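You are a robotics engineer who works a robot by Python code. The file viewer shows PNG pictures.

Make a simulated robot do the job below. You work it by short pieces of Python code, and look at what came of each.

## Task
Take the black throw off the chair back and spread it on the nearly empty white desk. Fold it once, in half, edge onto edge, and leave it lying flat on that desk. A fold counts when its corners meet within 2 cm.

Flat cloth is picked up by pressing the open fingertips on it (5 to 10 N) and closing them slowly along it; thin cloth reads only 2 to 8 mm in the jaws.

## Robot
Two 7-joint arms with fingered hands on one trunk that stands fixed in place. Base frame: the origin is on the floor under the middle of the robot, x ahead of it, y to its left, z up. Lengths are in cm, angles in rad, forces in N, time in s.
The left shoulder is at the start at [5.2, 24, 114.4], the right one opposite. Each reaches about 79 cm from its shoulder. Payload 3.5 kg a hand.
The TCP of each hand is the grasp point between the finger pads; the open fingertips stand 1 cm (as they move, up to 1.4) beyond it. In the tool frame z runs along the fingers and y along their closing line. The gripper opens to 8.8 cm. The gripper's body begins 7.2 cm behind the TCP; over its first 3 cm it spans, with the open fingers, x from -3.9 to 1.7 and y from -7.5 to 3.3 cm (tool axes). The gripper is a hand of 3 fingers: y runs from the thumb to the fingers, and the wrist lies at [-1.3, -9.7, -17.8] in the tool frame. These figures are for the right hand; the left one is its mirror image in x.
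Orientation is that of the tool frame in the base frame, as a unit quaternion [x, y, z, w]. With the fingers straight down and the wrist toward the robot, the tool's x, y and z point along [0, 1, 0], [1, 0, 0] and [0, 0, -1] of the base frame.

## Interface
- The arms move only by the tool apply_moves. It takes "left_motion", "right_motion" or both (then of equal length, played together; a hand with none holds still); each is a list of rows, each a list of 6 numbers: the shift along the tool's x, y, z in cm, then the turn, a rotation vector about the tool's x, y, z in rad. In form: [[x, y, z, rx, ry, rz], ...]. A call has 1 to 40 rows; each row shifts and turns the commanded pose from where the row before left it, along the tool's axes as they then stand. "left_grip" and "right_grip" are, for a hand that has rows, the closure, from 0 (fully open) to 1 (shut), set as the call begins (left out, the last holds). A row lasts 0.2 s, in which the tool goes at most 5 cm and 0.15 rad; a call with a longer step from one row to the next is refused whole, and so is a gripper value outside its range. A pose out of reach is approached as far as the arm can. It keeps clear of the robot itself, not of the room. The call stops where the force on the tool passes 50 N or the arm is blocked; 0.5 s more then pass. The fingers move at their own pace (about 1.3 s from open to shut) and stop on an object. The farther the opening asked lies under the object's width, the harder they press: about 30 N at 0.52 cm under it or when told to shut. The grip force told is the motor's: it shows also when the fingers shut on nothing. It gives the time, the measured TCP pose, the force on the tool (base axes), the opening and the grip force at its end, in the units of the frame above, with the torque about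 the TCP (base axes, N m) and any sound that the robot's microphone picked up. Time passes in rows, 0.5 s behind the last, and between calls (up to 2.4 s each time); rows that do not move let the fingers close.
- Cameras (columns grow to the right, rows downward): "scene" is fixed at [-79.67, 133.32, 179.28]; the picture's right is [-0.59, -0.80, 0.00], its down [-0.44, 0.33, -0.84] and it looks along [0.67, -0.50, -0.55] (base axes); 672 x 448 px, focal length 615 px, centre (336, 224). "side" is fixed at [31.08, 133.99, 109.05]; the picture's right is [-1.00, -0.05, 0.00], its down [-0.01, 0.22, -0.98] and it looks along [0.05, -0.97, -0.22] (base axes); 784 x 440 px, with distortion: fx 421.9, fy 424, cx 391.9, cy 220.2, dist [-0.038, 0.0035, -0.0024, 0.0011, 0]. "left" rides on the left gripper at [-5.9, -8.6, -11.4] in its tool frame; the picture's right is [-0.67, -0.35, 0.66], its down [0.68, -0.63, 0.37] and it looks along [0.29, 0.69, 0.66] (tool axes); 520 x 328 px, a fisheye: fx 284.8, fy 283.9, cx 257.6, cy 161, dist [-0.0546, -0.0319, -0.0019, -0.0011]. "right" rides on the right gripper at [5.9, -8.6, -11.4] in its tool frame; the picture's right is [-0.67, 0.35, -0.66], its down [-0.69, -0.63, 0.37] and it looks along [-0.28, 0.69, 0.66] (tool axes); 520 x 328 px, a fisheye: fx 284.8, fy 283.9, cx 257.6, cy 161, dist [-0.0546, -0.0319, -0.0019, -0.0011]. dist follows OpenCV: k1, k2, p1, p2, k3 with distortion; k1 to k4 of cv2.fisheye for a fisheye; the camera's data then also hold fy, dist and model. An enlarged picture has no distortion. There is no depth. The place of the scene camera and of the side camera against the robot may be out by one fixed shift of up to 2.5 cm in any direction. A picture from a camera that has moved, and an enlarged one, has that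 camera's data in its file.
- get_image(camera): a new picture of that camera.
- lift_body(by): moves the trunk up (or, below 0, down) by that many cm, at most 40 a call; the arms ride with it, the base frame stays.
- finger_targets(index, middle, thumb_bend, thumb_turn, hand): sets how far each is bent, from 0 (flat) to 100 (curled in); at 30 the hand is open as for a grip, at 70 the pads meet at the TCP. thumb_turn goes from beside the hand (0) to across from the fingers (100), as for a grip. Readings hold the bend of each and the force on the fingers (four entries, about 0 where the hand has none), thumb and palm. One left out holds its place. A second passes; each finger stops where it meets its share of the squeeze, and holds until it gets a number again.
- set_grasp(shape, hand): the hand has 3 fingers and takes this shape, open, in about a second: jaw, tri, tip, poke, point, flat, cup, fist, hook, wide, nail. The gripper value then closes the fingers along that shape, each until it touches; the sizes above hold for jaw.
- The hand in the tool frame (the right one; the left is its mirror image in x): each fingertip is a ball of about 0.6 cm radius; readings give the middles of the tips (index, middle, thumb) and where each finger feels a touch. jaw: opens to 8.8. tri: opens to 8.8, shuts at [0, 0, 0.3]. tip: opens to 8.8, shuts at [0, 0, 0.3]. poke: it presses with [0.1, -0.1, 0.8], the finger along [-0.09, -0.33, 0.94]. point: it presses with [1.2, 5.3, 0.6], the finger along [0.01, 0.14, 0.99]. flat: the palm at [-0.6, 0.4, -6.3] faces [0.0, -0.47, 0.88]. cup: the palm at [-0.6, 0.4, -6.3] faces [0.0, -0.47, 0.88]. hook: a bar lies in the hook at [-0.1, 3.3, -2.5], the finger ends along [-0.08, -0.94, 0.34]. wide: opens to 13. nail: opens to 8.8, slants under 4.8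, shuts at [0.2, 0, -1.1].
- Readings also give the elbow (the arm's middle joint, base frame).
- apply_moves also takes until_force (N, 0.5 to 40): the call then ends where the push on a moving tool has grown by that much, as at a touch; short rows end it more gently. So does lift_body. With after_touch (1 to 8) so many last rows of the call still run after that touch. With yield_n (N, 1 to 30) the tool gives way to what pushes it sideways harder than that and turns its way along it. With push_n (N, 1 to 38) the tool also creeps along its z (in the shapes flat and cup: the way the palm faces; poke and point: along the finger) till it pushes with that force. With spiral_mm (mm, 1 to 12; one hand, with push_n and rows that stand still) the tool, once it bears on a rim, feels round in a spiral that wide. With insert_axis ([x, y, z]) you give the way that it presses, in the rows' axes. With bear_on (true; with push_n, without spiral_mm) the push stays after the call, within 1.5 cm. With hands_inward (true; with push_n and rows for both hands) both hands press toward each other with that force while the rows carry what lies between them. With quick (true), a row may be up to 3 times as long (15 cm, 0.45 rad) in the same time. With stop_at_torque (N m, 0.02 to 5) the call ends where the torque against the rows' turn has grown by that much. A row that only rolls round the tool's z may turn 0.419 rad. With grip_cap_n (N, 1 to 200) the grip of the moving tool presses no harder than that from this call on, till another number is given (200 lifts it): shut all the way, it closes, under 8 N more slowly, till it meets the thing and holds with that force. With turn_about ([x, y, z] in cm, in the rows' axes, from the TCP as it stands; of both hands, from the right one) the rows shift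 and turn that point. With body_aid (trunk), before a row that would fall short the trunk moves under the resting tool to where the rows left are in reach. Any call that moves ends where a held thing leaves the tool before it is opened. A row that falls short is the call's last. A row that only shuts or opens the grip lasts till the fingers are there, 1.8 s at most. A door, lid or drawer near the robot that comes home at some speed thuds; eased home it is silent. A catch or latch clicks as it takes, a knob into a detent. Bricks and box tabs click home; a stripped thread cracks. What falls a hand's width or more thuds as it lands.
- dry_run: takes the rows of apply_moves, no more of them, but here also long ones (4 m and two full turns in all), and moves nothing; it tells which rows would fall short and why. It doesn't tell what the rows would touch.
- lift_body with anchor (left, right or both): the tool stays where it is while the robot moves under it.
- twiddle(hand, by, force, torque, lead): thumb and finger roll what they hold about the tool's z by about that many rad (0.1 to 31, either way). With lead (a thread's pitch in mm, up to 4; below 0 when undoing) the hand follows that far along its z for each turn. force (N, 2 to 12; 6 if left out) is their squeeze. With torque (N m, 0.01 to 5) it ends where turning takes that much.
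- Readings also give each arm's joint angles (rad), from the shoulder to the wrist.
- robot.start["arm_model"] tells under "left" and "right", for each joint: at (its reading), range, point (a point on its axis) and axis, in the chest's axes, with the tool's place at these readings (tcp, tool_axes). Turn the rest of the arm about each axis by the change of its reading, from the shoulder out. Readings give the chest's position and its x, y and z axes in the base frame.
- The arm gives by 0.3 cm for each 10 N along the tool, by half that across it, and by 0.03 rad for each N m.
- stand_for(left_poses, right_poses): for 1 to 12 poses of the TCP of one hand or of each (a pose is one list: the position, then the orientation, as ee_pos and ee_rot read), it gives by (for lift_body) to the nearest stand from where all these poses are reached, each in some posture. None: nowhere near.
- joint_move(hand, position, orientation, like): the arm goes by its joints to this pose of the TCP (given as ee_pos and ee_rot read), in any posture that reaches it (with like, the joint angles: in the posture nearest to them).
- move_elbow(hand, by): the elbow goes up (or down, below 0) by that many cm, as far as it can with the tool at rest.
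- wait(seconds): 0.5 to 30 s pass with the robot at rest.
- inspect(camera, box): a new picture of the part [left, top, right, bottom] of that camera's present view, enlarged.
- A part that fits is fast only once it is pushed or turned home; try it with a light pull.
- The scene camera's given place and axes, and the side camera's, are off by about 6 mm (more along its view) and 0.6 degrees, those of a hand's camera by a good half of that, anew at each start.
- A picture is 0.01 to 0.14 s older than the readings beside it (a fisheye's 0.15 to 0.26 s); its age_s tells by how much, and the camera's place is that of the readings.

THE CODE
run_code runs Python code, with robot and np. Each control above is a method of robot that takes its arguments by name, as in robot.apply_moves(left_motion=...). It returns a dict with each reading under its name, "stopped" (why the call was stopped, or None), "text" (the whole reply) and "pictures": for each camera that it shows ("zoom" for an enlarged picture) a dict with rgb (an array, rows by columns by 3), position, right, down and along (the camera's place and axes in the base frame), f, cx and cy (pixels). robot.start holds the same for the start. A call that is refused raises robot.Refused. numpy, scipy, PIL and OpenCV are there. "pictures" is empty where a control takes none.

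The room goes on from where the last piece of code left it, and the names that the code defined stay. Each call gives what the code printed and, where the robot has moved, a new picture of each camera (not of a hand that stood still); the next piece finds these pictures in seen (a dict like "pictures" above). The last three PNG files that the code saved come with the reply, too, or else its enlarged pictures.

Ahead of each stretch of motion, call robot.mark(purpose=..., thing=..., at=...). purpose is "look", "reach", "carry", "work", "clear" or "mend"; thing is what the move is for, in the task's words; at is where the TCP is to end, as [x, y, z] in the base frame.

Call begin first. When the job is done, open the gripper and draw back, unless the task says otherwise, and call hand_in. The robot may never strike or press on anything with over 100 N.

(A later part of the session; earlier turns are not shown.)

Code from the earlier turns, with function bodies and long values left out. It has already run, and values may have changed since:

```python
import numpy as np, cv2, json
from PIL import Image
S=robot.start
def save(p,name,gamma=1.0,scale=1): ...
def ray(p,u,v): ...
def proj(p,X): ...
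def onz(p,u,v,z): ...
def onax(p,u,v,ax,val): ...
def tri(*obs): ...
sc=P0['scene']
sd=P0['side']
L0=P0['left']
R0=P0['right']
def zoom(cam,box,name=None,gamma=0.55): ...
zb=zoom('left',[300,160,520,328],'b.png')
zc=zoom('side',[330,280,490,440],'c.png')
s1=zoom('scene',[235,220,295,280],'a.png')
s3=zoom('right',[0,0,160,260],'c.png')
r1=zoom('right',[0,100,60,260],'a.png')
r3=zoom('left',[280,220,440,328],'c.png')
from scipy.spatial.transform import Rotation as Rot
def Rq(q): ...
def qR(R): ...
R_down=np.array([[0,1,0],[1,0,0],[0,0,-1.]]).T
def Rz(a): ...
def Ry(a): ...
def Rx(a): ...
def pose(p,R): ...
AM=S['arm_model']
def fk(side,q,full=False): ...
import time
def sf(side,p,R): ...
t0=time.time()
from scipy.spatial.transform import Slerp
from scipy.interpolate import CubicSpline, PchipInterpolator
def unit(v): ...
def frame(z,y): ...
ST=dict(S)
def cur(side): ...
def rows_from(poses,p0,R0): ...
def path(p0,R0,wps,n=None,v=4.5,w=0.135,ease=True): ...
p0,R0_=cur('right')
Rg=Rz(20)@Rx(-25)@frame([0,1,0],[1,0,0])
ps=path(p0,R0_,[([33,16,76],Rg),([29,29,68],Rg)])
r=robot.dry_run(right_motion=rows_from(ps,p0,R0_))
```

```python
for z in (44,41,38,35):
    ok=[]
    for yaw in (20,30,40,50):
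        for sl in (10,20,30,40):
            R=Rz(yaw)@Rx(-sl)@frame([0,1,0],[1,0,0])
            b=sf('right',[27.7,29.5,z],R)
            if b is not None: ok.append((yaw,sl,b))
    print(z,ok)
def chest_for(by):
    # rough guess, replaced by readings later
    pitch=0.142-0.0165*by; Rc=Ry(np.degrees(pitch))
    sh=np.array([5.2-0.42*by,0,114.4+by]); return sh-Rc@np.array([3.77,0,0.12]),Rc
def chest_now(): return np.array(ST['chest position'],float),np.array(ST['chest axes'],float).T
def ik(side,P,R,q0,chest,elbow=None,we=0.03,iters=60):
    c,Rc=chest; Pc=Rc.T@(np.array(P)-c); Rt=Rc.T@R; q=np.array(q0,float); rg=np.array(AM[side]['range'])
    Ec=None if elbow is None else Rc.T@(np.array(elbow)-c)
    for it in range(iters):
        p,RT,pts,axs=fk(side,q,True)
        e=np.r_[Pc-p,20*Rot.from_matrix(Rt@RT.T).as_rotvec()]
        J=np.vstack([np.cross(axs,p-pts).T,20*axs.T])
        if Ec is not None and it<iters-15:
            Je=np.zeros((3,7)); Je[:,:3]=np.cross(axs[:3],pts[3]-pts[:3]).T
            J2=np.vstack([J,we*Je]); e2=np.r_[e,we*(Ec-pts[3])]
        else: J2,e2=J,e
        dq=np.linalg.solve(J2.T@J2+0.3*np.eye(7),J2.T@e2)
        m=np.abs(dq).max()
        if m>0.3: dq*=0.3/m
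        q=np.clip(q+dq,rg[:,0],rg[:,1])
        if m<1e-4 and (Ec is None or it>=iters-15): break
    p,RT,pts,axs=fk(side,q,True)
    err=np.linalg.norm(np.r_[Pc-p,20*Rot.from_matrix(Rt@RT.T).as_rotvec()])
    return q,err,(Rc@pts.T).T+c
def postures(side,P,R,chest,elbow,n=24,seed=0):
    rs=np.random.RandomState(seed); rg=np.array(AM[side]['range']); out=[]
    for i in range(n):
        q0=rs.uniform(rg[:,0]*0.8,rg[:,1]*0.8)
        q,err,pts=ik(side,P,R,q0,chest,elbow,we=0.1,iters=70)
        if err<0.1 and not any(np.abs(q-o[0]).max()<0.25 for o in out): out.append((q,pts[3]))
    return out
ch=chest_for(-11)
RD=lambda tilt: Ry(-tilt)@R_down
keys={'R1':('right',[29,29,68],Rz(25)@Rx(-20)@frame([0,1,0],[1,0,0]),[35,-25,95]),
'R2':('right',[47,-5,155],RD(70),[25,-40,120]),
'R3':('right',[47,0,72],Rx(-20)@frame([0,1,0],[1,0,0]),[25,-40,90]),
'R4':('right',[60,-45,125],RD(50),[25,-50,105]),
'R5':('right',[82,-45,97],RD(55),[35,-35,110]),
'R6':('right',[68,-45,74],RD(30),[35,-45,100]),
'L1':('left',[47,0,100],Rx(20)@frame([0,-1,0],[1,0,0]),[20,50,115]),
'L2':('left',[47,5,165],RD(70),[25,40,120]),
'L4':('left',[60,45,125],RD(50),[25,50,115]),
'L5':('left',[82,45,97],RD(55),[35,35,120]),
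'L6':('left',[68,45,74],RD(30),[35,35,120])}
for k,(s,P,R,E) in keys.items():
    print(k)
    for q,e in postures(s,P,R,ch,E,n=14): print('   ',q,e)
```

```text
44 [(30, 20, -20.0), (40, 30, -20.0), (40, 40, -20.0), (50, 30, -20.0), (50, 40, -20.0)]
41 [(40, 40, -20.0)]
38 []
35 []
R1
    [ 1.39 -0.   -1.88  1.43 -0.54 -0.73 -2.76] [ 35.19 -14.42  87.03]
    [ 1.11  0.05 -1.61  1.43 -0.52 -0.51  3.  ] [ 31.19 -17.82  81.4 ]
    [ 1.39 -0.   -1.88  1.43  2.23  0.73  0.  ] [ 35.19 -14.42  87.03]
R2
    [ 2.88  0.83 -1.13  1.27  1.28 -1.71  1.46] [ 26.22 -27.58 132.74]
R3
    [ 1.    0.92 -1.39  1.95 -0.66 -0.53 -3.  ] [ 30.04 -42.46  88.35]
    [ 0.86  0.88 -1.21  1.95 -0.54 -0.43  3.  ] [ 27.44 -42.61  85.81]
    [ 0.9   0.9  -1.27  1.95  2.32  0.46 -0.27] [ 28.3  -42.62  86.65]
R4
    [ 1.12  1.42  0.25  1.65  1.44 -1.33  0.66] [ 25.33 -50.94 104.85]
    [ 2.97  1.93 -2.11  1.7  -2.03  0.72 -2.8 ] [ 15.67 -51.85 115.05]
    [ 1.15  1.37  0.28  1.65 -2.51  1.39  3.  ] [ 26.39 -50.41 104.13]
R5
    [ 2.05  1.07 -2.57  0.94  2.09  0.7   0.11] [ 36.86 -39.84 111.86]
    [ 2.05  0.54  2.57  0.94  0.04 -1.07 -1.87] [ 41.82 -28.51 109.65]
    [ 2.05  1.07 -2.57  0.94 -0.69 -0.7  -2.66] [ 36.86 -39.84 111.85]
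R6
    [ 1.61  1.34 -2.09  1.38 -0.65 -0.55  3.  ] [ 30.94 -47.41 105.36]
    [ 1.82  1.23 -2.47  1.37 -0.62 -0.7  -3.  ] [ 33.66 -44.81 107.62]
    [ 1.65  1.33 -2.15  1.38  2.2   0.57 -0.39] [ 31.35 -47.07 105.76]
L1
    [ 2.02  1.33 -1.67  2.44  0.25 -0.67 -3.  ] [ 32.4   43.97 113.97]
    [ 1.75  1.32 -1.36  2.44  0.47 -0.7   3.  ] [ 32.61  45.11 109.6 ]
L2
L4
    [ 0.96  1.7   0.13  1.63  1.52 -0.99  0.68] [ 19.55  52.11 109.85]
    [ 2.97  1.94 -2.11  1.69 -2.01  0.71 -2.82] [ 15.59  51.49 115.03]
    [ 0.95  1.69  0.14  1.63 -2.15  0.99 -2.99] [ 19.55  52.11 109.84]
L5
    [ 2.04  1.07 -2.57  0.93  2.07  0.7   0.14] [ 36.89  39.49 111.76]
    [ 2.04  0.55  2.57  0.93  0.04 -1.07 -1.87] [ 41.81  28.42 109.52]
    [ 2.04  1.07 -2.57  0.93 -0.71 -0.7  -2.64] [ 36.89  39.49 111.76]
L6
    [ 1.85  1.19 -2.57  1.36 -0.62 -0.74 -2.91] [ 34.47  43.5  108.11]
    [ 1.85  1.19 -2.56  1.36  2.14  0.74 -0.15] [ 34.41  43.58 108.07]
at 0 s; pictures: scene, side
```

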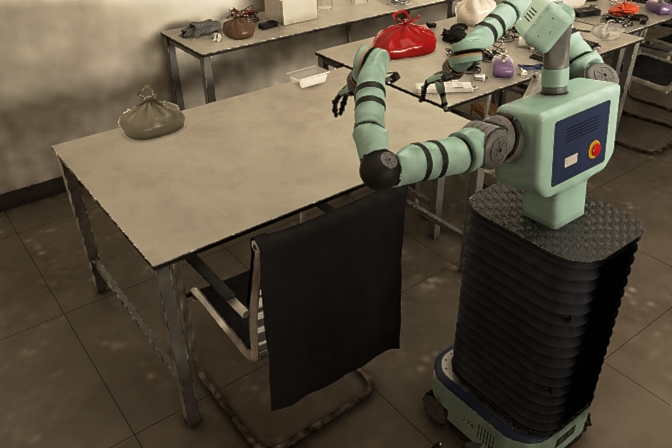

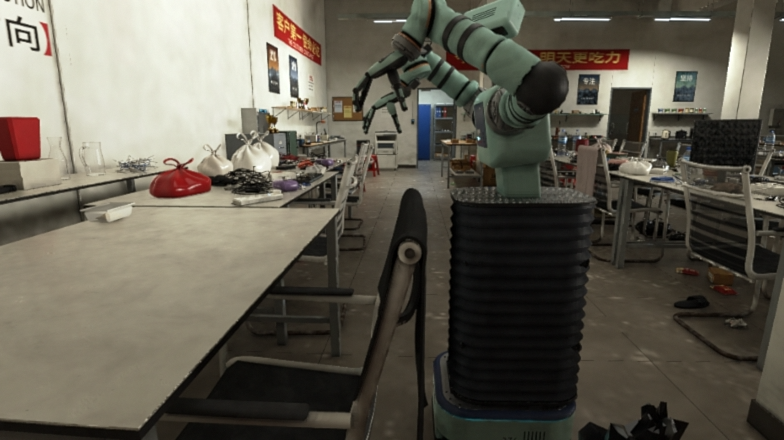

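```python
def upd(r,show=True):
    for k,v in r.items():
        if k!='pictures': ST[k]=v
    if show: print(r['text'])
    return r
robot.mark(purpose='reach',thing='black throw',at=[40,6,99])
r=upd(robot.lift_body(by=-10))
```

```text
time_s: 1.8
left_ee_pos: [37.59, 39.13, 103.98]
left_ee_rot: [0.707, 0.707, 0.002, 0.001]
left_ft_force: [-0.1, -0.6, -0.2]
left_torque: [0.0, -0.01, 0.02]
left_grip_width: 8.76
left_grip_force: 0.1
left_shape: jaw
left_bend: [30.0, 30.0, 30.0, 97.0]
left_finger forces: [0.1, 0.1, 0.0, 0.0, 0.0, 0.0]
left_fingertips: [[-0.47, 4.78, 0.16], [0.9, 5.09, 0.25], [-0.04, -4.97, 0.11]]
left_joint angles: [-0.264, 1.557, 1.285, 2.229, 2.323, -1.97, 1.255]
left_elbow: [8.55, 54.13, 105.45]
right_ee_pos: [39.96, 5.8, 98.97]
right_ee_rot: [0.707, 0.707, -0.001, 0.001]
right_ft_force: [0.0, -0.4, -0.3]
right_torque: [0.01, -0.01, 0.03]
right_grip_width: 8.76
right_grip_force: 0.0
right_shape: jaw
right_bend: [30.0, 30.0, 30.0, 97.0]
right_finger forces: [0.0, 0.0, 0.0, 0.0, 0.1, 0.0]
right_fingertips: [[0.45, 4.88, 0.22], [-0.87, 4.96, 0.22], [-0.02, -5.04, 0.11]]
right_joint angles: [2.609, 0.635, -1.611, 2.077, -2.016, 1.607, -1.634]
right_elbow: [33.22, -22.53, 126.94]
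trunk travel left (down, up): [-12.5, 33.0]
chest position: [5.83, 0.16, 103.89]
chest axes: [[0.9591, -0.0004, -0.2831], [0.0, 1.0, -0.0016], [0.2831, 0.0015, 0.9591]]
at 2 s; pictures: scene, right, left, side
```

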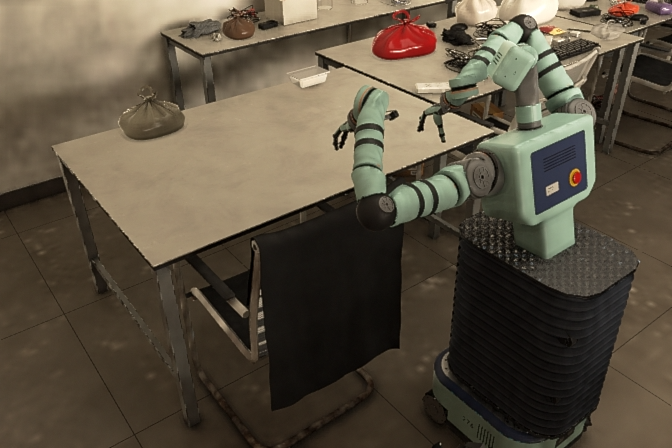

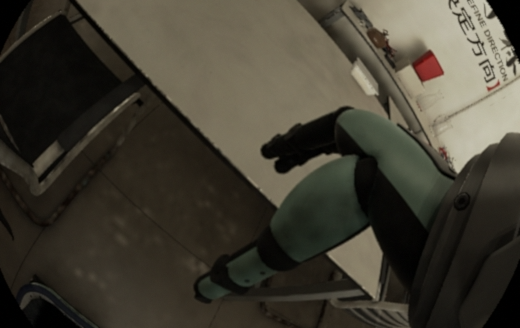

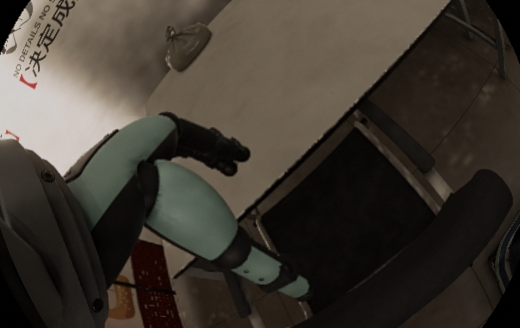

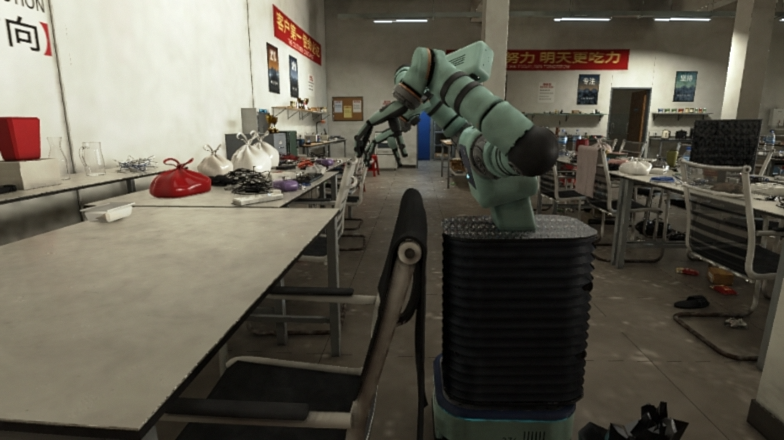

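```python
P1=dict(seen)
def tips(side):
    p,R=cur(side); return p+np.array(ST[side+'_fingertips'])@R.T
def overlay(p,pts,name,gamma=0.6,scale=1,col=(255,0,0),r=3):
    im=(255*(p['rgb']/255.)**gamma).astype(np.uint8)
    if scale!=1: im=cv2.resize(im,None,fx=scale,fy=scale,interpolation=cv2.INTER_CUBIC)
    im=np.ascontiguousarray(im)
    if len(pts):
        for u,v in proj(p,pts):
            if abs(u)<5000 and abs(v)<5000: cv2.circle(im,(int(round(u*scale)),int(round(v*scale))),r,col,1)
    Image.fromarray(im).save(name)
T=np.vstack([tips('left'),tips('right')])
za=zoom('scene',[320,90,470,190]); overlay(za,T,'a.png')
zb2=zoom('side',[340,115,430,175]); overlay(zb2,T,'b.png')
ch=chest_now()
def flip(pitch,yaw=0):  # thumb on top, fingers forward; pitch>0 points down
    return Rz(yaw)@Ry(pitch)@frame([1,0,0],[0,0,-1])
keys={'R1':('right',[29,29,66],Rz(-15)@Rx(-20)@frame([0,1,0],[-1,0,0]),[35,-25,95]),
'R2':('right',[47,-5,142],RD(70),[25,-45,115]),
'R3':('right',[47,0,68],Rz(-40)@Rx(-20)@frame([0,1,0],[-1,0,0]),[20,-45,90]),
'R4':('right',[60,-45,125],flip(-30),[25,-50,105]),
'R5':('right',[82,-45,97],flip(-25),[35,-35,100]),
'R6':('right',[68,-45,74],flip(20),[35,-45,100]),
'L1':('left',[47,3,112],frame([1,-0.3,0],[0,-1,0]),[20,50,110]),
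'L2':('left',[47,5,160],flip(-60),[25,40,120]),
'L2b':('left',[47,5,160],frame([0.6,0,0.8],[0,1,0]),[25,40,120]),
'L4':('left',[60,45,125],flip(-30),[25,50,112]),
'L5':('left',[82,45,97],flip(-25),[35,35,120]),
'L6':('left',[68,45,74],flip(20),[35,35,120])}
for k,(s,P,R,E) in keys.items():
    print(k)
    for q,e in postures(s,P,R,ch,E,n=14): print('   ',q,e,'roll %.2f'%(q[4]+q[6]))
```

```text
R1
    [ 1.4  -0.01 -1.8   1.24  0.19  0.37 -0.68] [ 35.55 -13.9   87.93] roll -0.49
    [ 1.21  0.01 -1.58  1.24  2.67 -0.4  -3.  ] [ 33.19 -15.89  83.94] roll -0.33
R2
    [ 2.63  0.99 -1.09  1.84  1.31 -1.98  1.9 ] [ 29.39 -32.81 128.27] roll 3.21
R3
    [ 0.83  0.79 -1.05  1.68 -0.97  0.6   0.04] [ 27.71 -40.63  84.25] roll -0.94
    [ 0.83  0.79 -1.05  1.68  2.47 -0.6  -2.8 ] [ 27.71 -40.63  84.24] roll -0.33
R4
    [ 0.91  1.4   0.29  1.81 -2.49  1.33  0.04] [ 23.29 -51.54 102.28] roll -2.45
    [ 0.91  1.4   0.29  1.81  1.4  -1.33 -2.36] [ 23.29 -51.54 102.28] roll -0.96
    [ 2.97  1.97 -2.24  1.85  1.34 -0.74 -2.25] [ 14.55 -52.08 113.53] roll -0.91
R5
    [ 1.15  0.97 -0.43  0.99 -2.36  0.43  0.06] [ 33.24 -42.99  95.1 ] roll -2.30
    [ 1.61  1.2  -1.56  1.01  2.86  0.15  2.07] [ 33.93 -44.16 105.27] roll 4.93
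    [ 1.15  0.97 -0.43  0.99  1.   -0.43 -2.86] [ 33.24 -42.99  95.09] roll -1.86
R6
    [ 1.44  1.34 -1.64  1.34 -1.84  0.56  0.37] [ 30.06 -47.66 103.61] roll -1.47
    [ 1.44  1.34 -1.64  1.34  1.59 -0.56 -2.48] [ 30.07 -47.66 103.61] roll -0.90
L1
    [-1.15  2.37  1.84  2.39  0.4  -0.6   0.3 ] [ 26.56  45.43 114.33] roll 0.70
L2
    [ 2.8   0.79 -1.17  1.27  1.1  -1.58 -1.64] [ 27.12  26.22 131.73] roll -0.54
    [ 2.88  0.81 -1.32  1.27 -2.86  1.51  0.66] [ 25.37  26.69 132.7 ] roll -2.20
L2b
    [ 2.75  0.53 -1.33  1.    0.61 -2.09 -2.53] [ 29.34  18.5  130.04] roll -1.93
    [ 2.75  0.53 -1.33  1.    2.33  2.09 -0.81] [ 29.36  18.49 130.02] roll 1.52
L4
    [ 0.76  1.62  0.24  1.8  -2.29  1.07  0.25] [ 19.01  52.74 106.76] roll -2.04
    [ 0.76  1.62  0.24  1.8   1.42 -1.07 -2.31] [ 19.03  52.74 106.74] roll -0.89
L5
    [ 2.03  1.03 -2.57  0.99 -0.78 -0.45  0.42] [ 36.93  38.76 111.8 ] roll -0.36
    [ 1.87  1.15 -2.12  1.    2.21  0.29  3.  ] [ 35.32  41.9  109.3 ] roll 5.21
    [ 2.03  0.47  2.57  0.99  2.43  0.92 -2.25] [ 41.69  26.39 109.28] roll 0.18
    [ 2.03  0.47  2.57  0.99 -0.23 -0.92  1.38] [ 41.69  26.4  109.29] roll 1.15
    [ 2.03  1.03 -2.57  0.99  2.13  0.45 -2.94] [ 36.93  38.77 111.8 ] roll -0.82
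L6
    [ 1.94  1.15 -2.54  1.32  2.33 -0.12 -3.  ] [ 34.95  42.13 110.1 ] roll -0.67
    [ 1.62  0.08  1.94  1.34 -0.35 -1.4   2.23] [40.5  19.44 95.23] roll 1.88
at 2 s; pictures: a.png, b.png
```

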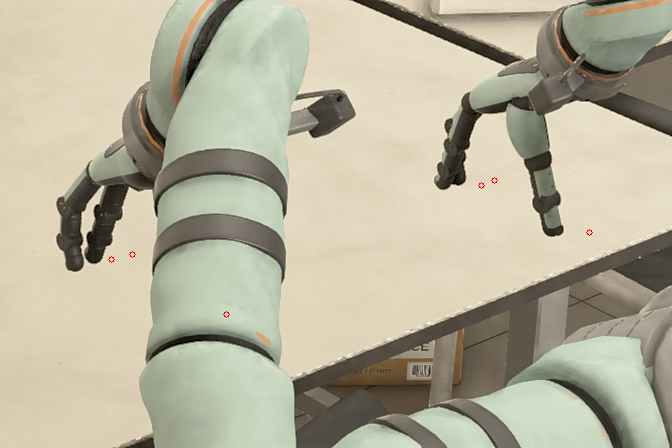

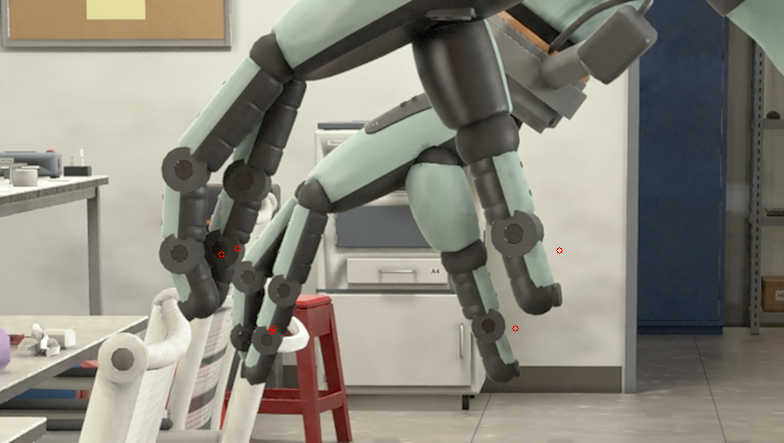

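```python
from scipy.optimize import least_squares
CAL=[]  # (cam, picture, X, u, v)
tl,tr=tips('left'),tips('right')
for X,u,v in ((tl[1],74,263),(tl[0],94,256),(tr[2],552,229),(tr[0],444,182),(tr[1],457,177)): CAL.append(('scene',za,X,u,v))
for X,u,v in ((tl[1],196,301),(tl[2],534,297),(tr[2],499,369),(tr[0],256,370)): CAL.append(('side',zb2,X,u,v))
CORR={'scene':np.zeros(6),'side':np.zeros(6)}
def fixp(p,c):
    q=dict(p); R=Rot.from_rotvec(c[3:]).as_matrix(); q['position']=p['position']+c[:3]
    for k in ('right','down','along'): q[k]=R@p[k]
    return q
def C(p):
    if np.linalg.norm(p['position']-sc['position'])<0.05: return fixp(p,CORR['scene'])
    if np.linalg.norm(p['position']-sd['position'])<0.05: return fixp(p,CORR['side'])
    return p
TIE=[]  # lists of (cam,pic,u,v) of one static point
def rayres(p,X,u,v):
    o,d=ray(p,u,v); w=X-o; return w-d*(w@d)
def fit():
    X0=[tri(*[(p,u,v) for c,p,u,v in t])[0] for t in TIE]
    def f(x):
        cs={'scene':np.r_[x[:3]+x[3:6],x[6:9]],'side':np.r_[x[:3]+x[9:12],x[12:15]]}
        r=[x[:3]/1.5,x[3:6]/0.5,x[6:9]/0.007,x[9:12]/0.5,x[12:15]/0.007]
        for c,p,X,u,v in CAL: r.append(rayres(fixp(p,cs[c]),X,u,v)/0.25)
        for i,t in enumerate(TIE):
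            X=x[15+3*i:18+3*i]
            for c,p,u,v in t:
                if c in cs: r.append(rayres(fixp(p,cs[c]),X,u,v)/0.25)
                else: r.append(rayres(p,X,u,v)/(0.25+0.006*np.linalg.norm(X-p['position'])))
        return np.concatenate(r)
    s=least_squares(f,np.r_[np.zeros(15),np.ravel(X0)]); x=s.x
    CORR['scene']=np.r_[x[:3]+x[3:6],x[6:9]];CORR['side']=np.r_[x[:3]+x[9:12],x[12:15]]
    print('cost',s.cost,CORR['scene'][:3],np.degrees(CORR['scene'][3:]),CORR['side'][:3],np.degrees(CORR['side'][3:])); return x[15:].reshape(-1,3)
TIE.append([('scene',sc,154,267),('side',sd,140,430),('l',L0,200,282),('l',P1['left'],175,279)])
TIE.append([('scene',s1,259,203),('side',sd,409.5,252.5)])
TIE.append([('side',sd,338,209),('r',R0,350,301),('scene',P1['scene'],497,131)])
TIE.append([('l',r3,22,350),('side',zc,238,333)])
print(fit())
e1=zoom('right',[0,100,60,260],'a.png')
e2=zoom('scene',[340,190,440,360],'b.png')
e3=zoom('scene',[420,100,520,160],'c.png')
```

```text
cost 5.239845156547992 [-0.96 -0.99  0.63] [ 0.42 -0.2  -0.55] [-0.89 -0.69  0.84] [-0.29 -0.04  0.13]
[[ 64.68  89.85  72.64]
 [ 30.81  74.44  92.06]
 [ 66.32 -60.27  72.24]
 [ 39.7   73.87  66.86]]
at 2 s; pictures: a.png, b.png, c.png
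```

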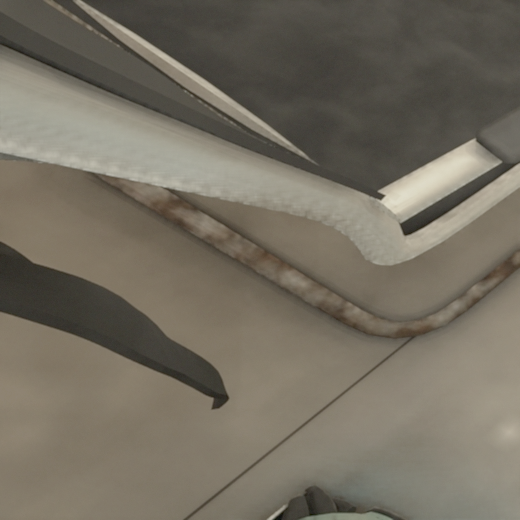

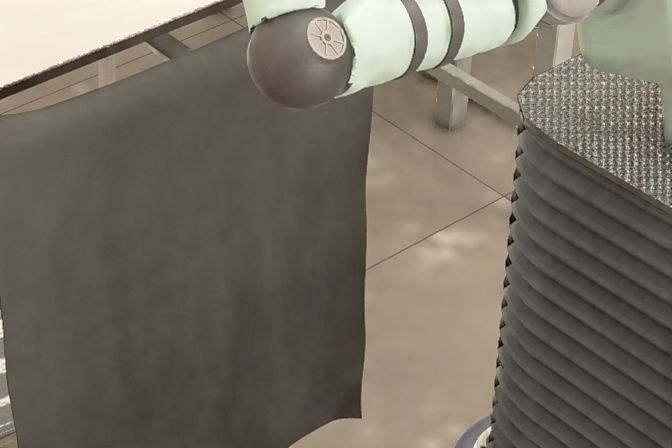

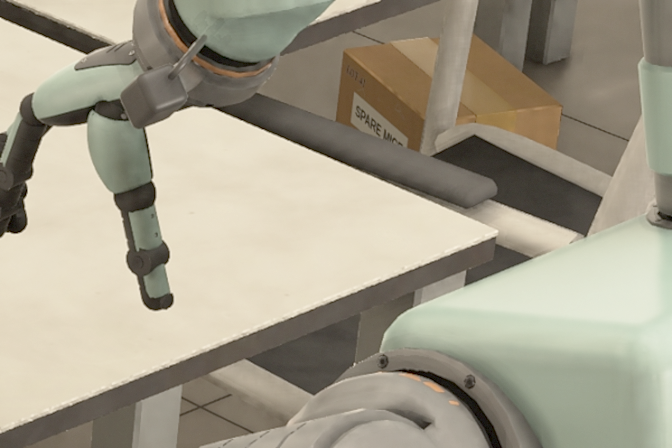

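```python
e2c=C(e2)
pts=[]
for u,v in ((373,100),(367,180),(365,260),(364,340),(361,417)):
    for x in (26,27,28,29,30):
        X=onax(e2c,u,v,0,x); pts.append(X); 
    print([p for p in pts[-5:]][2], proj(e1,pts[-5:]).round().tolist())
overlay(e1,np.array(pts),'a.png',gamma=0.45,scale=2)
print(tri((e2c,361,417),(e1,228,400)))
p0,R0_=cur('right')
Rg=Rz(-15)@Rx(-20)@frame([0,1,0],[-1,0,0])
print(np.degrees(Rot.from_matrix(Rg@R0_.T).as_rotvec()))
G=np.array([28.3,29,66]); pre=G-8*Rg[:,2]
Rmid=Rz(90)@RD(25)
ps=path(p0,R0_,[([36,10,82],Rz(110)@RD(10)@Rot.from_rotvec([0,0,0]).as_matrix()),(pre,Rg),(G,Rg)])
r=robot.dry_run(right_motion=rows_from(ps,p0,R0_)); print(len(ps),r['text'])
ps=path(p0,R0_,[(pre,Rg),(G,Rg)])
r=robot.dry_run(right_motion=rows_from(ps,p0,R0_)); print(len(ps),r['text'])
```

```text
[28.   26.55 79.62] [[-559.0, 289.0], [-350.0, 290.0], [-190.0, 290.0], [-63.0, 291.0], [39.0, 292.0]]
[28.   26.7  68.62] [[-161.0, 350.0], [-61.0, 346.0], [23.0, 343.0], [95.0, 340.0], [157.0, 337.0]]
[28.   26.19 56.54] [[34.0, 385.0], [93.0, 380.0], [146.0, 376.0], [193.0, 372.0], [235.0, 369.0]]
[28.   25.48 43.44] [[145.0, 406.0], [185.0, 401.0], [222.0, 397.0], [255.0, 393.0], [286.0, 390.0]]
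[28.   25.11 30.05] [[207.0, 416.0], [238.0, 412.0], [266.0, 408.0], [292.0, 405.0], [316.0, 402.0]]
(array([26.98, 26.93, 32.13]), [0.59, 0.59])
[-12.6  -95.73 137.13]
28 right hand would fall short: row 21, 22, 23, 24, 25, 26 (row 21: joint 5, 7 at its end (1 is at the shoulder); short by 0.7 cm and 0.052 rad; another posture of the arm reaches the last pose; with body_aid the robot looks for a place from which the rows are in reach)
right fingertips at the last pose, as now bent (base frame): [[23.5, 30.3, 65.4], [23.5, 30.9, 66.7], [33.1, 27.8, 65.9]]
25 right hand would fall short: row 5, 6, 7, 8, 9, 10, 11, 12, 13, 14, 15, 16, 17, 18, 19, 20, 21, 22 (row 5: the arm would meet the robot's body; short by 1.8 cm and 0.122 rad; another posture of the arm reaches the last pose; with body_aid the robot looks for a place from which the rows are in reach)
right fingertips at the last pose, as now bent (base frame): [[23.6, 30.3, 65.4], [23.6, 30.9, 66.6], [33.1, 27.8, 65.9]]
at 2 s; pictures: scene, side, a.png
```

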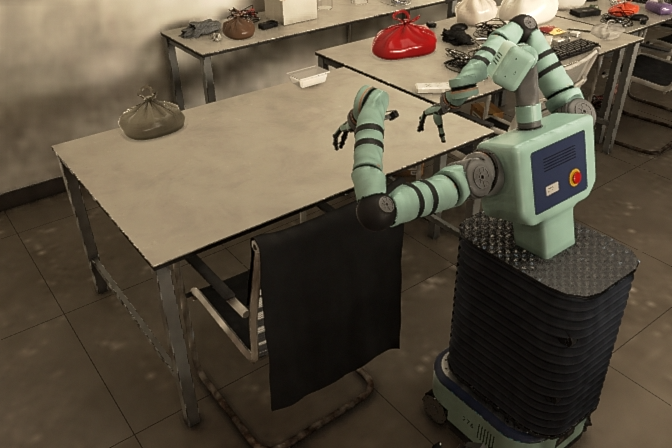

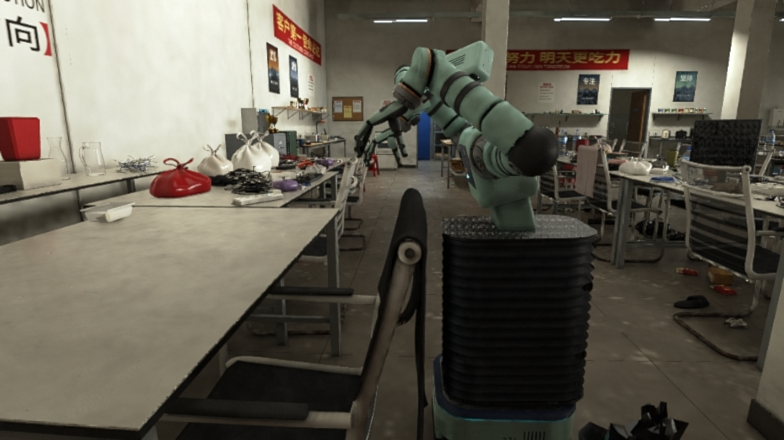

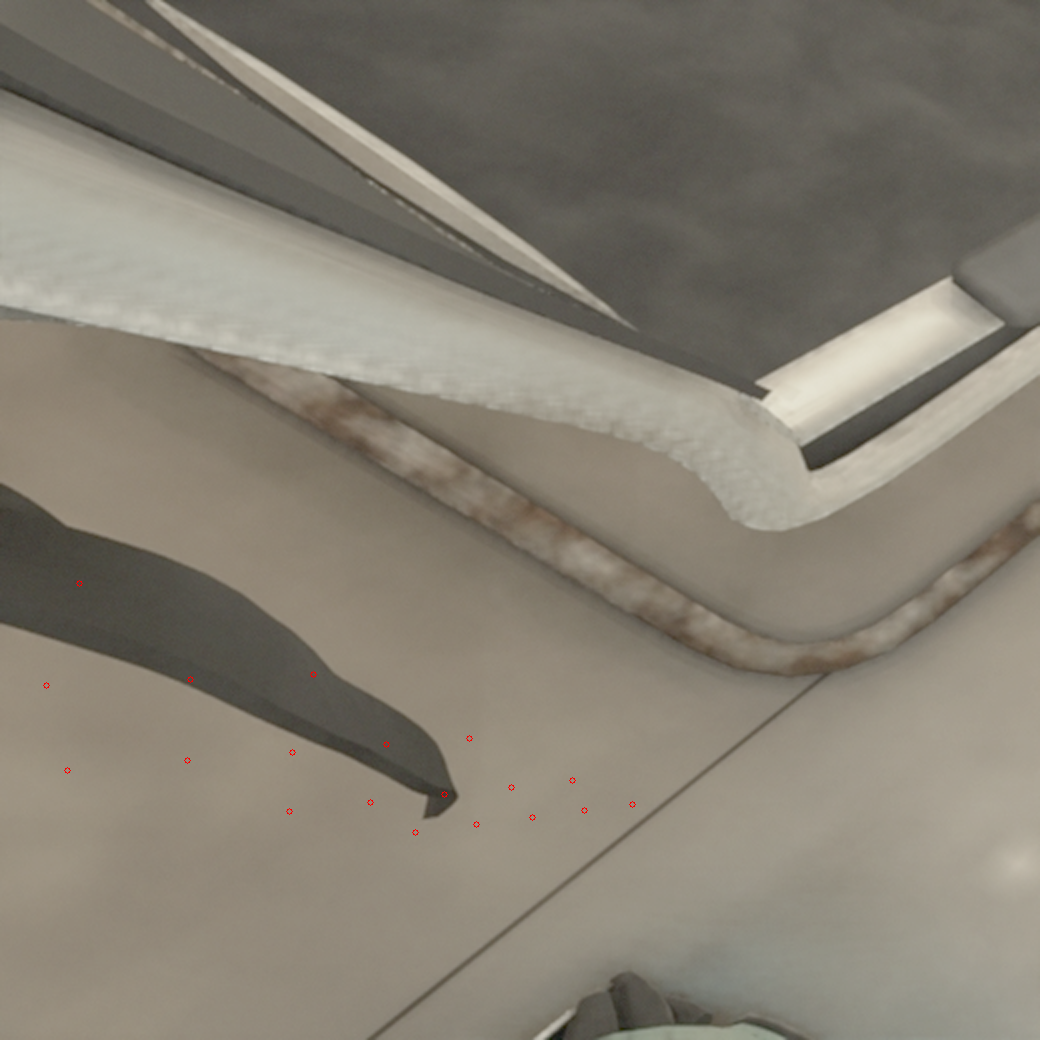

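```python
def body_pts(side,q,chest):
    c,Rc=chest; P,RT,pts,axs=fk(side,q,True); P=Rc@P+c; RT=Rc@RT; pts=(Rc@pts.T).T+c
    m=1 if side=='right' else -1
    out=[]
    for t in np.linspace(0.2,1,7): out.append((pts[1]+t*(pts[3]-pts[1]),6.0,'upper'))
    for t in np.linspace(0.15,1,7): out.append((pts[3]+t*(pts[5]-pts[3]),5.2,'fore'))
    for loc,r,nm in (([-1*m,-6,-13],4.2,'hand'),([-0.5*m,-1.5,-8.5],3,'hand'),([0,-4.5,-5],2,'thumb'),([0,-5,0],1,'thumb'),([0,5,0],1.6,'fing'),([0,4,-4],2,'fing'),([5.9*m,-8.6,-11.4],2.2,'cam')):
        out.append((P+RT@np.array(loc),r,nm))
    return out,P,RT,pts
def segd(X,A,B):
    A=np.array(A,float);B=np.array(B,float);t=np.clip((X-A)@(B-A)/((B-A)@(B-A)),0,1);return np.linalg.norm(X-A-t*(B-A))
CHAIR=[([31.3,25,91.7],[30.8,74.5,92],2.2),([31.3,25.5,91.7],[44,25.5,47],1.6),([31,73.5,92],[43.5,73.5,47],1.6),
       ([40,25,65],[72,25,65],2.6),([39.7,74,66],[72,74,66],2.6)]
def deskd(X):
    lo=np.array([65,-60.5,70]);hi=np.array([163,90,72.5]); return np.linalg.norm(np.maximum(0,np.maximum(lo-X,X-hi)))
def clearance(side,q,chest):
    bp,P,RT,pts=body_pts(side,q,chest)
    c=min((segd(X,A,B)-r-rr,nm) for X,r,nm in bp for A,B,rr in CHAIR)
    d=min((deskd(X)-r,nm) for X,r,nm in bp)
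    return c,d,P,pts[3]
Rg=Rz(-15)@Rx(-20)@frame([0,1,0],[-1,0,0])
G=np.array([29.0,28.5,66]); pre=np.array([29.5,17,71.])
qg,err,_=ik('right',G,Rg,[1.4,-0.01,-1.8,1.24,0.19,0.37,-0.68],ch); print(qg,err,clearance('right',qg,ch))
qp,err,_=ik('right',pre,Rg,qg,ch,elbow=[33,-27,88]); print(qp,err)
q0=np.array(ST['right_joint angles'])
for t in np.linspace(0,1,13):
    c,d,P,E=clearance('right',q0+t*(qp-q0),ch); print('%.2f'%t,P,E,'chair %.1f %s desk %.1f %s'%(c+d))
```

```text
[ 1.4   0.01 -1.8   1.26  0.19  0.36 -0.68] 9.242933054981637e-08 ((np.float64(2.2971420162310525), 'thumb'), (np.float64(25.568459820781722), 'fore'), array([29. , 28.5, 66. ]), array([ 35.73, -14.41,  87.89]))
[ 1.24  0.46 -1.58  1.8  -0.84  0.29  0.19] 2.0985917192729984e-07
0.00 [39.79  5.59 99.06] [ 33.17 -22.39 127.02] chair 17.9 thumb desk 31.8 fing
0.08 [38.74  6.69 95.27] [ 35.52 -22.54 124.29] chair 15.4 thumb desk 28.9 fing
0.17 [37.39  7.88 91.96] [ 37.56 -22.8  121.31] chair 13.2 thumb desk 27.4 fing
0.25 [35.88  9.13 89.13] [ 39.25 -23.15 118.12] chair 11.3 thumb desk 27.2 fing
0.33 [34.39 10.43 86.76] [ 40.57 -23.58 114.76] chair 9.7 thumb desk 27.7 fing
0.42 [33.05 11.73 84.76] [ 41.49 -24.09 111.28] chair 8.4 thumb desk 28.4 fing
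0.50 [31.95 13.01 83.01] [ 42.02 -24.65 107.7 ] chair 7.6 thumb desk 29.4 cam
0.58 [31.14 14.19 81.4 ] [ 42.12 -25.25 104.1 ] chair 6.9 thumb desk 26.2 cam
0.67 [30.6  15.22 79.76] [ 41.81 -25.89 100.5 ] chair 6.1 thumb desk 23.7 cam
0.75 [30.29 16.05 77.98] [ 41.08 -26.55  96.96] chair 5.8 thumb desk 22.4 cam
0.83 [30.09 16.65 75.96] [ 39.94 -27.21  93.53] chair 5.9 thumb desk 22.9 cam
0.92 [29.88 16.97 73.64] [ 38.41 -27.86  90.24] chair 6.5 thumb desk 24.8 fore
1.00 [29.5 17.  71. ] [ 36.5  -28.49  87.15] chair 7.6 thumb desk 25.7 fore
at 2 s; pictures: none, as the robot has not moved
```

```python
robot.mark(purpose='reach',thing='black throw',at=[float(a) for a in G])
r=upd(robot.joint_move(hand='right',position=[float(a) for a in pre],orientation=[float(a) for a in qR(Rg)],like=[float(a) for a in qp]))
```

```text
time_s: 4.8
left_ee_pos: [37.81, 39.14, 103.91]
left_ee_rot: [0.708, 0.707, 0.001, 0.0]
left_ft_force: [-0.1, 0.3, 0.8]
left_torque: [0.02, 0.01, 0.02]
left_grip_width: 8.76
left_grip_force: 0.0
left_shape: jaw
left_bend: [30.0, 30.0, 30.0, 97.0]
left_finger forces: [0.1, 0.0, 0.0, 0.1, 0.0, 0.0]
left_fingertips: [[-0.47, 4.78, 0.16], [0.9, 5.09, 0.25], [-0.04, -4.97, 0.11]]
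left_joint angles: [-0.264, 1.557, 1.281, 2.225, 2.321, -1.969, 1.251]
left_elbow: [8.55, 54.13, 105.45]
right_ee_pos: [29.4, 16.95, 70.97]
right_ee_rot: [-0.498, 0.65, 0.349, 0.455]
right_ft_force: [0.5, -0.2, -0.5]
right_torque: [0.02, 0.01, 0.05]
right_grip_width: 8.77
right_grip_force: 0.0
right_shape: jaw
right_bend: [30.0, 30.0, 30.0, 97.0]
right_finger forces: [0.1, 0.0, 0.0, 0.1, 0.1, 0.0]
right_fingertips: [[0.45, 4.88, 0.22], [-0.87, 4.96, 0.22], [-0.02, -5.04, 0.11]]
right_joint angles: [1.25, 0.469, -1.59, 1.82, -0.834, 0.278, 0.197]
right_elbow: [36.61, -28.54, 87.54]
trunk travel left (down, up): [-12.5, 33.0]
chest position: [5.91, 0.17, 103.84]
chest axes: [[0.9587, -0.0004, -0.2844], [0.0, 1.0, -0.0015], [0.2844, 0.0014, 0.9587]]
at 5 s; pictures: scene, right, side
```

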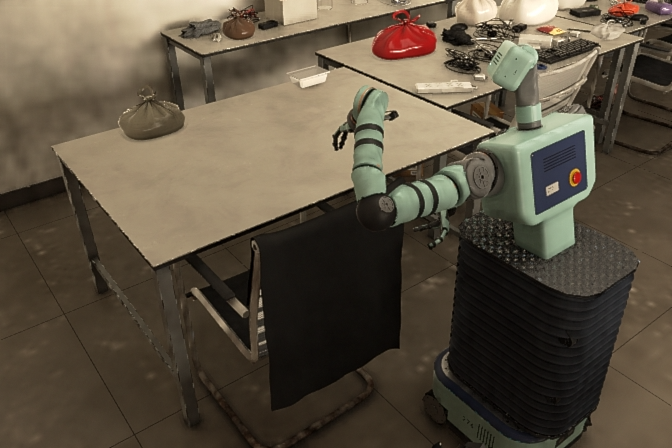

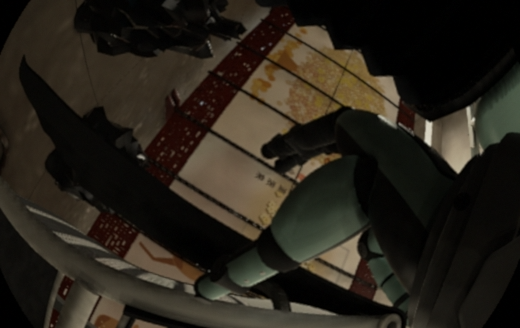

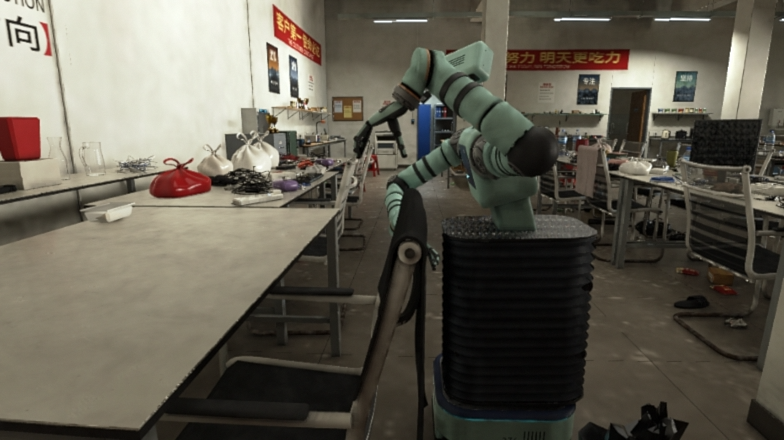

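```python
P2=dict(seen)
edge=np.array([[29,25.7,z] for z in range(50,86,4)])
tube=np.array([np.array([31.3,25.5,91.7])+t*np.array([12.7,0,-44.7]) for t in np.linspace(0,1,12)])
overlay(P2['right'],np.vstack([edge,tube,[[27,27,32]]]),'a.png',gamma=0.4,scale=2.4)
g1=zoom('scene',[390,200,470,280]); overlay(C(g1),np.vstack([tips('right'),edge]),'b.png')
print(tri((P2['right'],23,56),(e2c,361,417),(e1,228,400)))
```

```text
(array([26.41, 27.23, 33.08]), [0.73, 0.5, 1.07])
at 5 s; pictures: a.png, b.png
```

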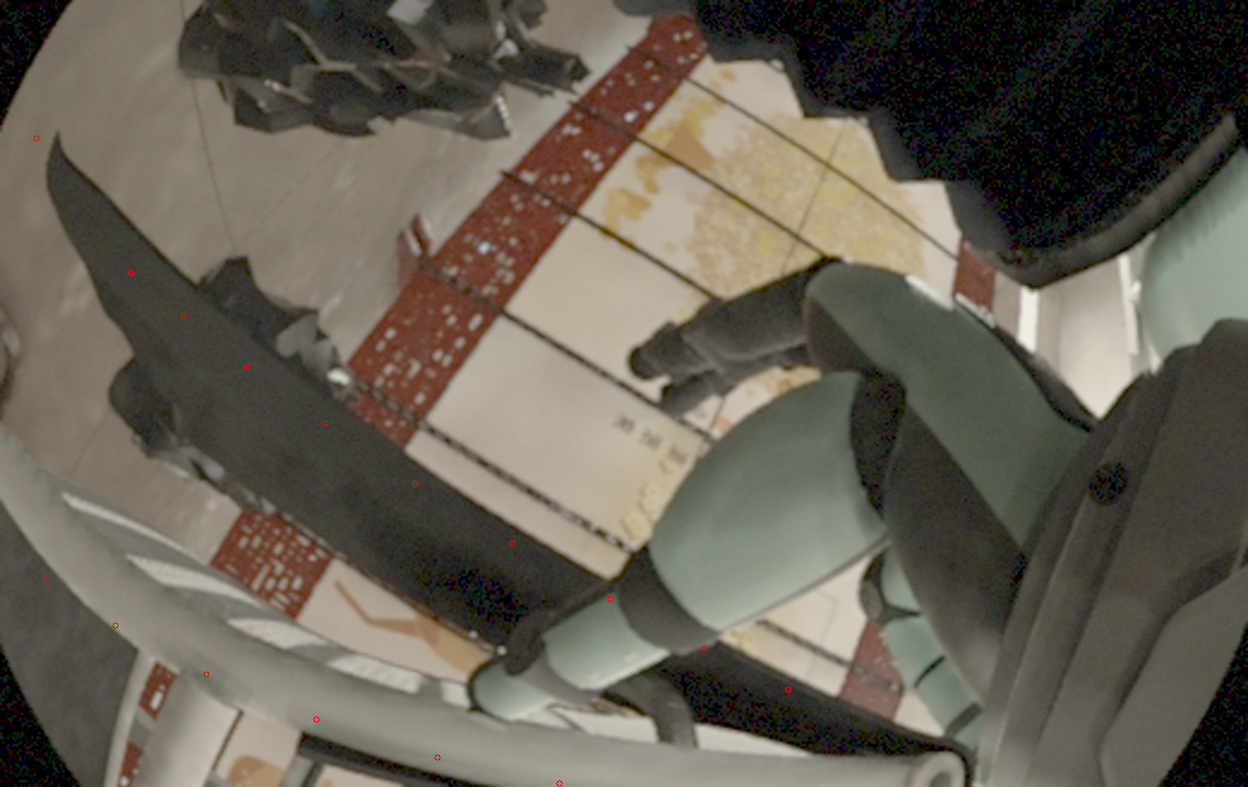

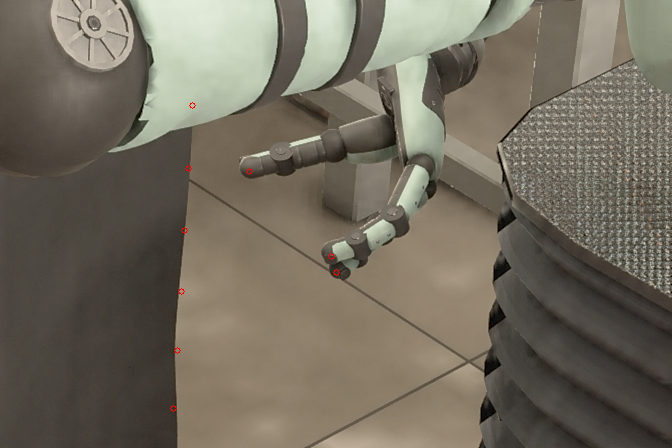

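```python
def mv(left=None,right=None,dry=False,show=True,**kw):
    a={}
    if left is not None: a['left_motion']=rows_from(left,*cur('left'))
    if right is not None: a['right_motion']=rows_from(right,*cur('right'))
    if dry:
        r=robot.dry_run(**a); print(r['text']); return r
    r=robot.apply_moves(**a,**kw); upd(r,False)
    if show: brief(r)
    return r
def brief(r):
    print('t',r.get('time_s'),'stopped',r['stopped'])
    for s in ('left','right'):
        print(s,r[s+'_ee_pos'],r[s+'_ee_rot'],'F',r[s+'_ft_force'],'w',r[s+'_grip_width'],'gf',r[s+'_grip_force'],'ff',r[s+'_finger forces'],'\n    q',r[s+'_joint angles'],'elbow',r[s+'_elbow'])
    known=set(S.keys())
    ex={k:v for k,v in r.items() if k not in known}
    if ex: print(ex)
    print('chest',r['chest position'],r['trunk travel left (down, up)'])
Z=[0,0,0,0,0,0]
G=np.array([28.6,29.0,66])
ps=path(*cur('right'),[(G-5*Rg[:,2]+[0.6,0,0],Rg),(G,Rg)],v=2.6)
d=mv(right=ps,dry=True)
if 'fall short' not in d['text']:
    r=mv(right=ps,right_grip=0.35)
    r=upd(robot.apply_moves(right_motion=[Z],right_grip=1.0))
```

```text
every row is in reach
right fingertips at the last pose, as now bent (base frame): [[24.0, 30.3, 65.5], [24.0, 30.9, 66.8], [33.5, 27.9, 66.0]]
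t 6.5 stopped None
left [37.81, 39.15, 103.9] [0.708, 0.707, 0.001, 0.0] F [-0.7, 0.9, -0.2] w 8.76 gf 0.1 ff [0.0, 0.0, 0.0, 0.0, 0.0, 0.0] 
    q [-0.264, 1.559, 1.281, 2.227, 2.321, -1.967, 1.255] elbow [8.57, 54.33, 105.58]
right [28.74, 29.05, 65.94] [-0.498, 0.65, 0.35, 0.455] F [-0.6, -0.5, -0.1] w 5.79 gf 0.0 ff [0.0, 0.1, 0.0, 0.1, 0.1, 0.0] 
    q [1.168, 0.024, -1.529, 1.265, -0.853, 0.421, 0.049] elbow [32.37, -16.37, 83.04]
{"right joints allow a turn about the tool's z of": [1.222, -0.698]}
chest [5.81, 0.16, 103.78] [-12.5, 33.0]
time_s: 9.0
left_ee_pos: [37.81, 39.14, 103.9]
left_ee_rot: [0.708, 0.707, 0.001, 0.0]
left_ft_force: [-0.2, 0.0, 0.5]
left_mean force: [-0.01, 0.02, -0.02]
left_torque: [-0.02, 0.04, 0.02]
left_grip_width: 8.76
left_grip_force: 0.1
left_shape: jaw
left_bend: [30.0, 30.0, 30.0, 97.0]
left_finger forces: [0.2, 0.0, 0.0, 0.0, 0.0, 0.1]
left_fingertips: [[-0.47, 4.78, 0.16], [0.9, 5.09, 0.25], [-0.04, -4.97, 0.11]]
left_joint angles: [-0.264, 1.559, 1.281, 2.227, 2.321, -1.967, 1.253]
left_elbow: [8.69, 54.41, 105.58]
right_ee_pos: [28.77, 29.02, 65.98]
right_ee_rot: [-0.498, 0.65, 0.349, 0.455]
right_ft_force: [0.1, -0.3, -0.8]
right_mean force: [-0.11, -0.05, -0.17]
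right_torque: [0.0, 0.0, -0.04]
right_grip_width: 0.0
right_grip_force: 25.7
right_shape: jaw
right_bend: [68.0, 70.0, 70.0, 100.0]
right_finger forces: [0.1, 0.1, 0.0, 0.0, 0.1, 0.0]
right_fingertips: [[0.62, 0.44, 0.43], [-0.83, 0.38, 0.45], [-0.08, -1.11, 0.37]]
right_joint angles: [1.169, 0.026, -1.531, 1.269, -0.852, 0.417, 0.054]
right_elbow: [32.74, -16.36, 83.02]
right joints allow a turn about the tool's z of: [1.222, -0.698]
trunk travel left (down, up): [-12.5, 33.0]
chest position: [5.82, 0.14, 103.78]
chest axes: [[0.9587, -0.0006, -0.2843], [0.0, 1.0, -0.0021], [0.2843, 0.002, 0.9587]]
at 9 s; pictures: scene, right, side
```

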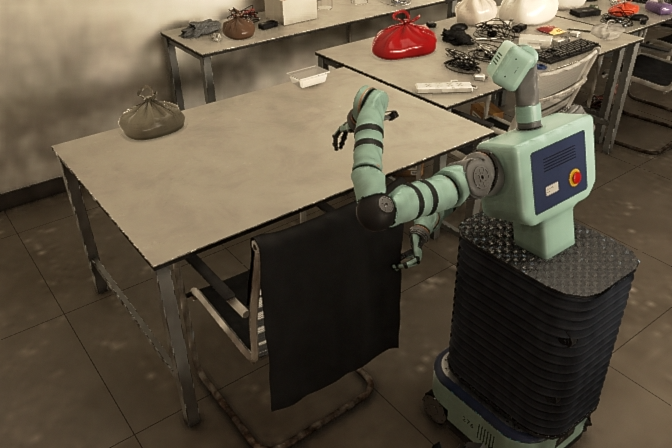

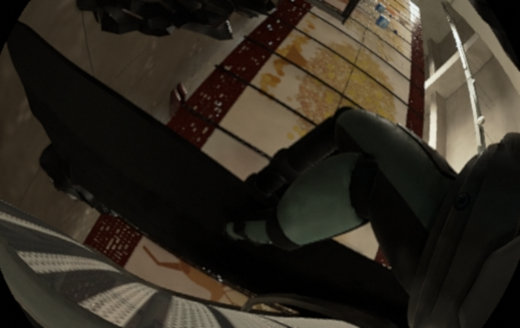

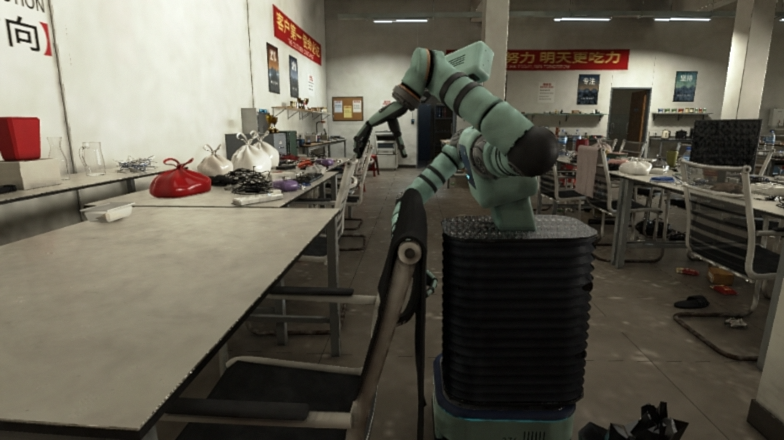

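```python
h1=zoom('right',[190,140,330,280],'a.png',gamma=0.4)
h2=zoom('scene',[375,235,435,295],'b.png',gamma=0.5)
h3=zoom('side',[400,250,460,310],'c.png',gamma=0.5)
```

```text
at 11 s; pictures: a.png, b.png, c.png
```

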